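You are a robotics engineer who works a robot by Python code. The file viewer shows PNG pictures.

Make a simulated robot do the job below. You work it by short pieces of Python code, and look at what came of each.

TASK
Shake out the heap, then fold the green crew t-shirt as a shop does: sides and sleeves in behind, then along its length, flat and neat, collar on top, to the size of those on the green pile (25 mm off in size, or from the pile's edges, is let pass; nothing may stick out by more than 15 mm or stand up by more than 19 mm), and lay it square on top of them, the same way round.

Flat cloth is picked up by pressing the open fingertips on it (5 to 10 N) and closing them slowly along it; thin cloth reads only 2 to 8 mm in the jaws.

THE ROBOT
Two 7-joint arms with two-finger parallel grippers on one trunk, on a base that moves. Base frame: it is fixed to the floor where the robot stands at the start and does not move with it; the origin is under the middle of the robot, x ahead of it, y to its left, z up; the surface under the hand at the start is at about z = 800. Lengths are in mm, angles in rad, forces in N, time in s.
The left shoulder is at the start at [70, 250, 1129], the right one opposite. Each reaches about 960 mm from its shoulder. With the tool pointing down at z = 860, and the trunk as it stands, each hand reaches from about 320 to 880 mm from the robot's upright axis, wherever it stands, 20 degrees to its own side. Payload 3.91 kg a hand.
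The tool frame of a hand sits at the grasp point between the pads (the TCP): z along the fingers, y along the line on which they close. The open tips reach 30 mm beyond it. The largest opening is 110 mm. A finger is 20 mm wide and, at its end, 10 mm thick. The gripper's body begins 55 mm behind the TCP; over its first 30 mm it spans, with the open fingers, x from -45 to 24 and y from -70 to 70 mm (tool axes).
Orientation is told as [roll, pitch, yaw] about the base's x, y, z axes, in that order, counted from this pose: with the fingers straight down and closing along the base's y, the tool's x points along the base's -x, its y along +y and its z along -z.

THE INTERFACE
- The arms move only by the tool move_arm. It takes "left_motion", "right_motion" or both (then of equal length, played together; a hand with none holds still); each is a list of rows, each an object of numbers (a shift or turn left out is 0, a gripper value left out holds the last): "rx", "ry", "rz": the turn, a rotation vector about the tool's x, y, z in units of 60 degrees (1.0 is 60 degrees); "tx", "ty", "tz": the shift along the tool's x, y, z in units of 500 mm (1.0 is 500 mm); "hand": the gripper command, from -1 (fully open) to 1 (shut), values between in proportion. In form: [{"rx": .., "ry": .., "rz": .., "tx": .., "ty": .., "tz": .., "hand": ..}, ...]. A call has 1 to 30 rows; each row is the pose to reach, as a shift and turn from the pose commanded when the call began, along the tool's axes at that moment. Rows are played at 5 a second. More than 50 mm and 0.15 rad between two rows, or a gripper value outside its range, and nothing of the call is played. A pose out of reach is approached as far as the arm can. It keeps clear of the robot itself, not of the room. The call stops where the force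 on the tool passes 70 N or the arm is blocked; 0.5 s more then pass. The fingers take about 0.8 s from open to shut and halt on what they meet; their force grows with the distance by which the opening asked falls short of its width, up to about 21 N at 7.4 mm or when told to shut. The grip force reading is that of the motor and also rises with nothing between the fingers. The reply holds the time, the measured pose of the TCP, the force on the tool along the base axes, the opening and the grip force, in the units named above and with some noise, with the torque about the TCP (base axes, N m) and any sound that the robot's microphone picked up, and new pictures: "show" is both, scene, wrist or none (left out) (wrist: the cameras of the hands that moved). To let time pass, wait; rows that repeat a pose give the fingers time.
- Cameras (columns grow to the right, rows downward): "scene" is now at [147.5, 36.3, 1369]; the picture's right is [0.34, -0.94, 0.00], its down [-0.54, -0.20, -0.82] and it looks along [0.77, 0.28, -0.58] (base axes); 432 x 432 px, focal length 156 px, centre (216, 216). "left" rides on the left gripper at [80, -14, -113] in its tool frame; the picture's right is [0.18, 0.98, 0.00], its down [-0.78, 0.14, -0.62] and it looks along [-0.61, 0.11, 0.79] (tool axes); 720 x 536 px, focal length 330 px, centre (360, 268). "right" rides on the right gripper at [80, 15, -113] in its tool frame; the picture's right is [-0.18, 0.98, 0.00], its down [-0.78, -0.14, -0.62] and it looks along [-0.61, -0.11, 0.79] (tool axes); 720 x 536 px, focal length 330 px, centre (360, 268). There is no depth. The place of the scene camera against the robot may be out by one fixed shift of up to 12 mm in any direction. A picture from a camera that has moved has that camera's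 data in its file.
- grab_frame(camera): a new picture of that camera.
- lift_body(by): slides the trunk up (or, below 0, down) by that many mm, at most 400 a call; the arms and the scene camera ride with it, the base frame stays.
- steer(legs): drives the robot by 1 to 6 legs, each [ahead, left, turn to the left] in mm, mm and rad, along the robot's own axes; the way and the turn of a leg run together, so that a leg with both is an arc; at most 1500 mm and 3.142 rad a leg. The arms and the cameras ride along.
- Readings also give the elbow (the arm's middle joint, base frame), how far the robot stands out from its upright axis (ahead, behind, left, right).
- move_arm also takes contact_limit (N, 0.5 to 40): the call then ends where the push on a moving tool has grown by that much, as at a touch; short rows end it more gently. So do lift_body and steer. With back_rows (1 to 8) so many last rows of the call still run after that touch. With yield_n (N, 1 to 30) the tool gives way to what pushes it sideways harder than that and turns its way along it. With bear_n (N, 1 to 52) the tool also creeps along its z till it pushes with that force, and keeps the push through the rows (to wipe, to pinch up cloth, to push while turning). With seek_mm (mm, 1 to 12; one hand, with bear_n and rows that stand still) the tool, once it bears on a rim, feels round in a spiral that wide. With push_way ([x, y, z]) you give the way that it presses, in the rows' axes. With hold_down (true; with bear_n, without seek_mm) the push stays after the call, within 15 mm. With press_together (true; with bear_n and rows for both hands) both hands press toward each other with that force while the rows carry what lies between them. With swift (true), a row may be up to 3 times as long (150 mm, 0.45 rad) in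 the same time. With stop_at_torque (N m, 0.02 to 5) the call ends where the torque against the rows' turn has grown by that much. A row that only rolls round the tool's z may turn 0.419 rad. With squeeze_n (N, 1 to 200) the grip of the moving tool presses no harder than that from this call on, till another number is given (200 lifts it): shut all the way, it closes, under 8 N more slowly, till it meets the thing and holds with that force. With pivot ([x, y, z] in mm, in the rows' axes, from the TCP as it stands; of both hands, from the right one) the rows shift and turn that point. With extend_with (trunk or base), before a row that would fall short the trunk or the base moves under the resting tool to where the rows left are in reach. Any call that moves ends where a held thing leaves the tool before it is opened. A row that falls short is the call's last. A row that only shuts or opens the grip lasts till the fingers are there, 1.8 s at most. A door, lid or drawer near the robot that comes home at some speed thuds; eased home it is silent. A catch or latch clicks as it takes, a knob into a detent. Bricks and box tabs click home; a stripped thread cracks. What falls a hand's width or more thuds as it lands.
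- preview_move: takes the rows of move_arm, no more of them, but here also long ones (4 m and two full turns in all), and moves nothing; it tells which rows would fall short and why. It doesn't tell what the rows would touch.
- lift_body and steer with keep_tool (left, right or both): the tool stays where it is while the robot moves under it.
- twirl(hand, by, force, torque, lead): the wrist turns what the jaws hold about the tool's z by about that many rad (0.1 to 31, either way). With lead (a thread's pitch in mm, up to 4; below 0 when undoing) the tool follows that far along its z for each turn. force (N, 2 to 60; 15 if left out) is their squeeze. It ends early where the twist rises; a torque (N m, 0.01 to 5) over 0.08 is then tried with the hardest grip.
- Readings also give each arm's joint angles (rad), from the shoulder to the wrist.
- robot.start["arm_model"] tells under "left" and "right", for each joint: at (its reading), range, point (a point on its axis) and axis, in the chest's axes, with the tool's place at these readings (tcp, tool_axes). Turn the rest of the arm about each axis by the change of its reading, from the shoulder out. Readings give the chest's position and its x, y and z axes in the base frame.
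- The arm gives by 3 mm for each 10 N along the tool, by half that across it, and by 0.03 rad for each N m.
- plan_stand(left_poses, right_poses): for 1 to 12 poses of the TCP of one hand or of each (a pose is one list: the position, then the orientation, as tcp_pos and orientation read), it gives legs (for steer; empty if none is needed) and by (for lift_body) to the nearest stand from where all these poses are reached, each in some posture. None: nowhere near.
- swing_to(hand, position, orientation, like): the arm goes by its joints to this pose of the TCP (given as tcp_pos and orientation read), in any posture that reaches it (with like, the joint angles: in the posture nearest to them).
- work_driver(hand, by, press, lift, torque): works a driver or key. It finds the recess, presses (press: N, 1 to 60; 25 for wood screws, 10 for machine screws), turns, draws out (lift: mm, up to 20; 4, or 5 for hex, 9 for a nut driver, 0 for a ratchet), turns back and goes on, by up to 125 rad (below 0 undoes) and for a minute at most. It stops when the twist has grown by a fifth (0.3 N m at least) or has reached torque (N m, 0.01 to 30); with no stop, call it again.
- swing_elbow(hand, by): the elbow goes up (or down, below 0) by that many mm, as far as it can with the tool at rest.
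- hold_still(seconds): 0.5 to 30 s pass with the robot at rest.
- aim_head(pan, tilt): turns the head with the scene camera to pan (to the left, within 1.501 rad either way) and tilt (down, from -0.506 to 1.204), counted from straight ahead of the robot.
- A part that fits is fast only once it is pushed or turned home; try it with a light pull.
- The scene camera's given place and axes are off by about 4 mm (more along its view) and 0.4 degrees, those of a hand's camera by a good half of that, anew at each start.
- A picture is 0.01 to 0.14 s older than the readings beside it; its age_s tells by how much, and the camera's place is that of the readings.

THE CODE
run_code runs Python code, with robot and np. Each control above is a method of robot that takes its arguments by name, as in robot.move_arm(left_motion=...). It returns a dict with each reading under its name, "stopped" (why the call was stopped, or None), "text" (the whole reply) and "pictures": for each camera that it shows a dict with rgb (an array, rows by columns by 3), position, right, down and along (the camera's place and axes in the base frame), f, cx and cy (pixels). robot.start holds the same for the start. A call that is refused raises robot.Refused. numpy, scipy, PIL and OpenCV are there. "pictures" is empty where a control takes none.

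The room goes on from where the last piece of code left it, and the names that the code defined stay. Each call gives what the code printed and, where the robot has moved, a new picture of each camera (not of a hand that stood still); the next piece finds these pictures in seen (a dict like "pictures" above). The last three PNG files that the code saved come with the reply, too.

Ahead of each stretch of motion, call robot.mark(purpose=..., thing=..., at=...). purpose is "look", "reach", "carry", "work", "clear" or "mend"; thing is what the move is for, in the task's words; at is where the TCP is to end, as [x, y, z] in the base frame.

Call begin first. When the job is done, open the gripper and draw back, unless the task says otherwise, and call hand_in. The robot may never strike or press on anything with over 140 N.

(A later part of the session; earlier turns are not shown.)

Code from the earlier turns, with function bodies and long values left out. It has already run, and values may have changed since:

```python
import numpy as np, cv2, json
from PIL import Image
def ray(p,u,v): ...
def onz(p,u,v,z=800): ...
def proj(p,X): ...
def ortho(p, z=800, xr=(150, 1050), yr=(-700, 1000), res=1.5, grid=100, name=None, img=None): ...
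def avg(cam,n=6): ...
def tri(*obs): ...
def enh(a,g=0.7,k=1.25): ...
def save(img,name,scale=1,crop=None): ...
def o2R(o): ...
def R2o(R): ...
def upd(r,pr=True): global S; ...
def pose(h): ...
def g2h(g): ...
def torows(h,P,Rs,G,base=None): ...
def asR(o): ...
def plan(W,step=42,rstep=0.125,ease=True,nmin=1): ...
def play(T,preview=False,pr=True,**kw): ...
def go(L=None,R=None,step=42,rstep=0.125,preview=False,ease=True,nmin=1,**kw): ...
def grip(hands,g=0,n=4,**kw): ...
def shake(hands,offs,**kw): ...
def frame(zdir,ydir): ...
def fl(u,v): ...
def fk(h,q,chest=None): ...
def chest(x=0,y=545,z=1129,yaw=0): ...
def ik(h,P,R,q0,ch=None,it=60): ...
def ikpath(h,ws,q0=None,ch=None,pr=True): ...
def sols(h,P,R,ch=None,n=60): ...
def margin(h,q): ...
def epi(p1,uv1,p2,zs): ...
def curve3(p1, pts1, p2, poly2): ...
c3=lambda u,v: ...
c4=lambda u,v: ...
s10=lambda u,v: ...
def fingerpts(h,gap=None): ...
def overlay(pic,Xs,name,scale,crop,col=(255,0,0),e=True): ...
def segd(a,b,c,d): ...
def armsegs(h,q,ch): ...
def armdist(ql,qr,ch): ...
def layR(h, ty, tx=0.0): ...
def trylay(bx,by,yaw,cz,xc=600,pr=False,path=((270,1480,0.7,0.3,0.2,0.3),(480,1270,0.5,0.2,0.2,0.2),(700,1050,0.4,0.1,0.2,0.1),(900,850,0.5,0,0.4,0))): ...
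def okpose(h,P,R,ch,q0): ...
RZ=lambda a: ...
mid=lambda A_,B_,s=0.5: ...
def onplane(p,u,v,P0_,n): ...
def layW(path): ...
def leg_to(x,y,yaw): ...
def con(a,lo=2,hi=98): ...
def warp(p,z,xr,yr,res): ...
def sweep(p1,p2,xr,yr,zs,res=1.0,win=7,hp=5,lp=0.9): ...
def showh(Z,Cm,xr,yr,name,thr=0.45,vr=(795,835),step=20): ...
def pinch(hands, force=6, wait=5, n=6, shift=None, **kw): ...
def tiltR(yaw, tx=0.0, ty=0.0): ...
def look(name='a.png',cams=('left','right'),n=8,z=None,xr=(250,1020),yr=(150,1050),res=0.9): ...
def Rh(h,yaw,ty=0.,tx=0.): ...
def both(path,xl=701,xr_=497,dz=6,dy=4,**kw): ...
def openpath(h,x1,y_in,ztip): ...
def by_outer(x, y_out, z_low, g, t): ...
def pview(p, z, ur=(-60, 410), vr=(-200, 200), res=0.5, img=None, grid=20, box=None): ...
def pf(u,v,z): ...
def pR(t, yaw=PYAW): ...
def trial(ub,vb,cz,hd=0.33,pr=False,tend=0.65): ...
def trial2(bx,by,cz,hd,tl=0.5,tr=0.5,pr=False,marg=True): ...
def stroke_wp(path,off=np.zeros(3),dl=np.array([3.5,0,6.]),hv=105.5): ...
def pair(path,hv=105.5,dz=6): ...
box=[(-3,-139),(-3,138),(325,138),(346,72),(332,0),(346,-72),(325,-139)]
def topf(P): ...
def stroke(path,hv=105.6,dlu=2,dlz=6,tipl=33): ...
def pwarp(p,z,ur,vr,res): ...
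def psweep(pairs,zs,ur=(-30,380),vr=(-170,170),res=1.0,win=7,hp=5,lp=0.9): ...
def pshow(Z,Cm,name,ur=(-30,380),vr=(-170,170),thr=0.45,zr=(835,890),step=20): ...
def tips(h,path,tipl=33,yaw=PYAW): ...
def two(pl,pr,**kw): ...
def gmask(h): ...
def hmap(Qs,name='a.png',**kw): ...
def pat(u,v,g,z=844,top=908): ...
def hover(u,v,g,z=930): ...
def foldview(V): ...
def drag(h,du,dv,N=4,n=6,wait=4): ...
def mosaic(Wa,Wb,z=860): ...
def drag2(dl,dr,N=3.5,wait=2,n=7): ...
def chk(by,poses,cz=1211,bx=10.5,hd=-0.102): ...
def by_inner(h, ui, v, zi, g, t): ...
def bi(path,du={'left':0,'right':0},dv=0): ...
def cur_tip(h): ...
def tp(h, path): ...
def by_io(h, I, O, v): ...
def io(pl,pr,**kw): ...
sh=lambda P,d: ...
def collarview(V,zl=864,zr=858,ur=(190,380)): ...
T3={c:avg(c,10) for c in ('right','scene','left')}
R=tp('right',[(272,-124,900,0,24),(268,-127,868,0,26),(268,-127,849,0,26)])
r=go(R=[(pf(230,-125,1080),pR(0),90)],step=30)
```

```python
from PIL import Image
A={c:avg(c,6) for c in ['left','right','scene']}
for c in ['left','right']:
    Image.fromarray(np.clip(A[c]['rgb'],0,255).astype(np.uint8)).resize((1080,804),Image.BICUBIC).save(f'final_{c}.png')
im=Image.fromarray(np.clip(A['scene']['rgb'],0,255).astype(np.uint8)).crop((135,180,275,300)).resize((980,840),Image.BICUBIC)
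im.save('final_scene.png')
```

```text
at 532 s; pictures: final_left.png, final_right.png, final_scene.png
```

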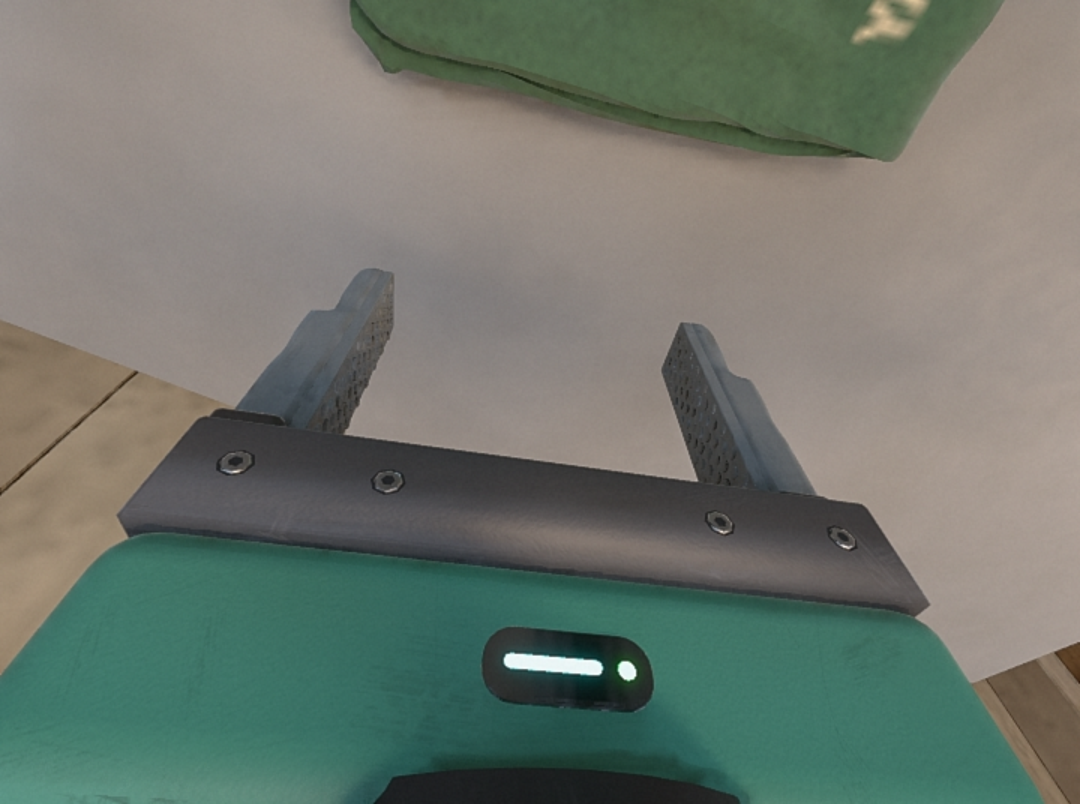

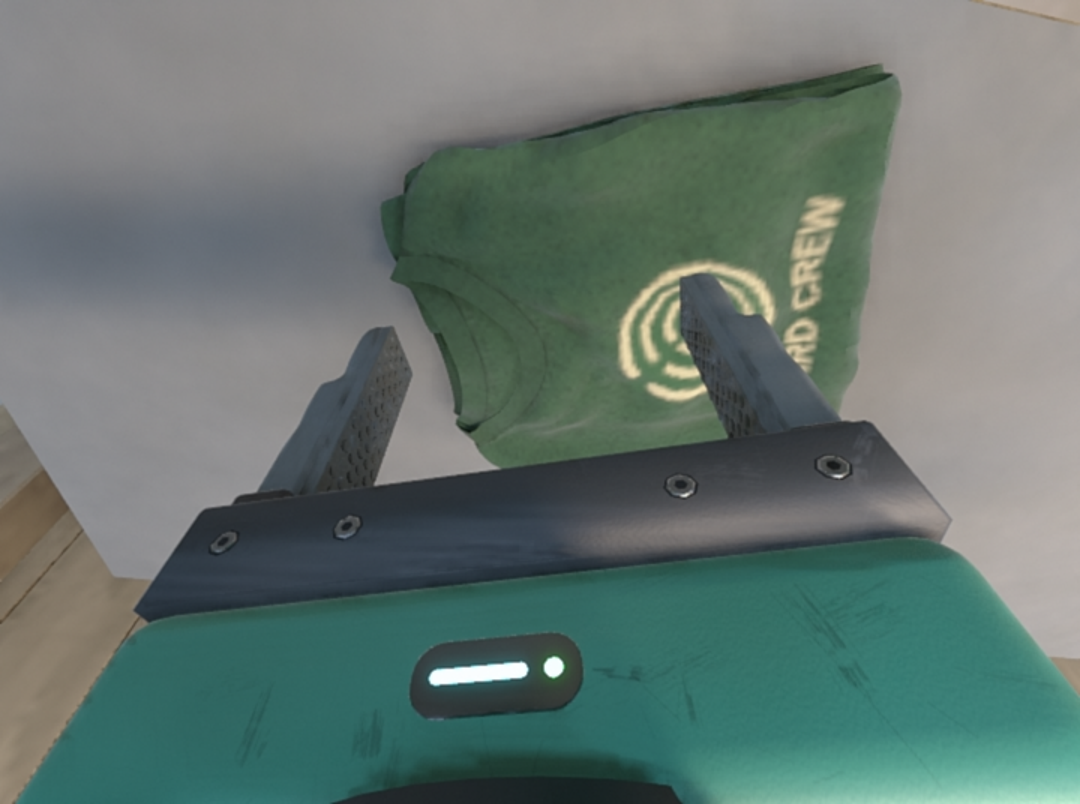

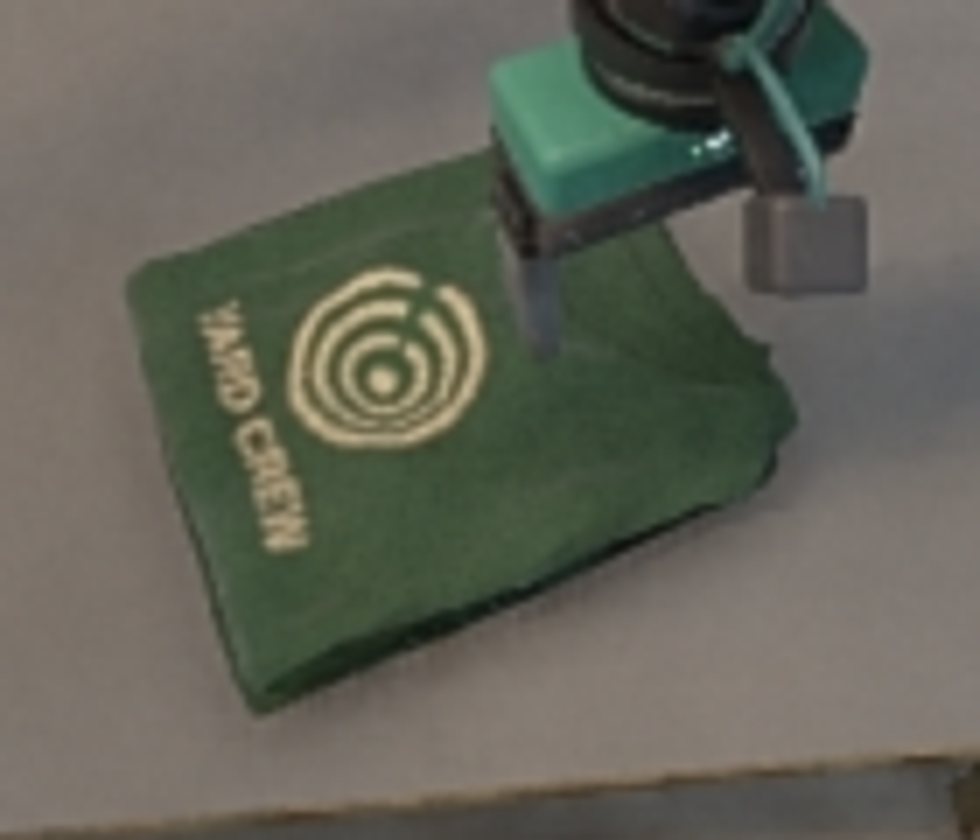

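```python
o1=pview(A['right'],862,box=box); o2=pview(A['scene'],862,box=box)
Image.fromarray(o1).save('fin_r.png'); Image.fromarray(o2).save('fin_s.png')
print(box)
```

```text
[(-3, -139), (-3, 138), (325, 138), (346, 72), (332, 0), (346, -72), (325, -139)]
at 532 s; pictures: fin_r.png, fin_s.png
```

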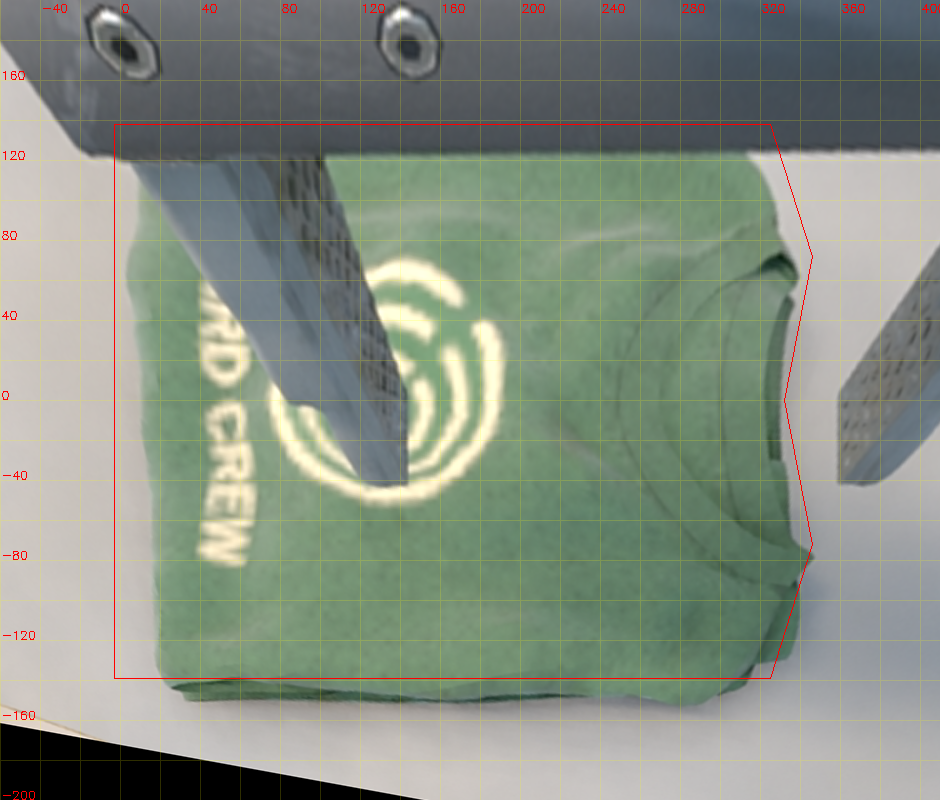

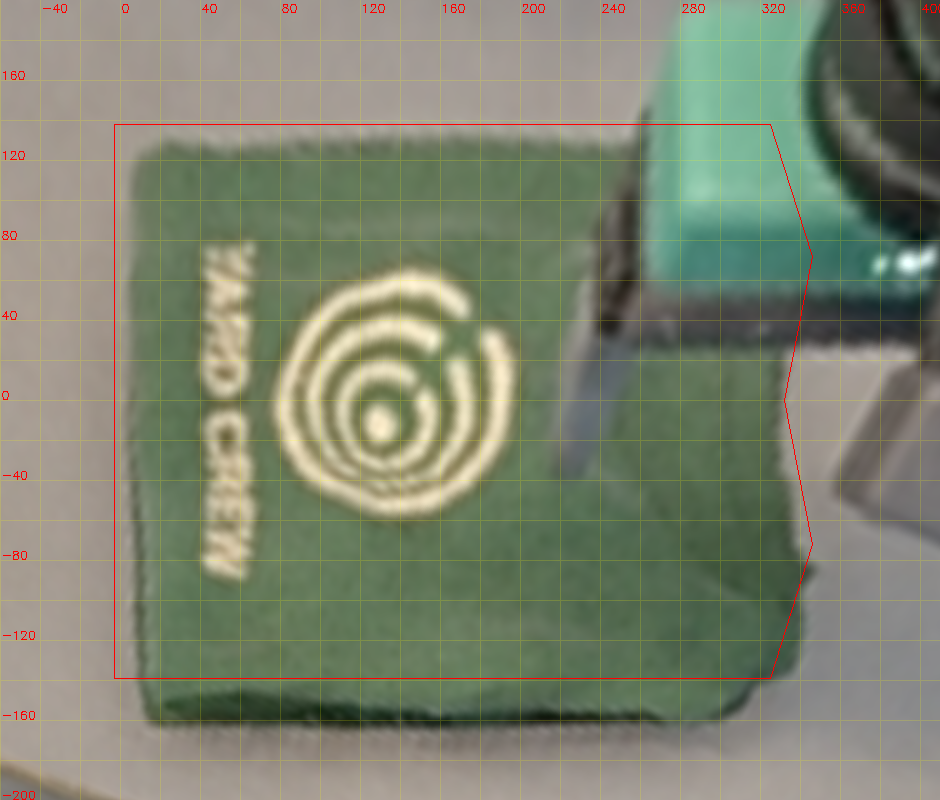

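Request:
hand_in()

```text
Handed in.
```

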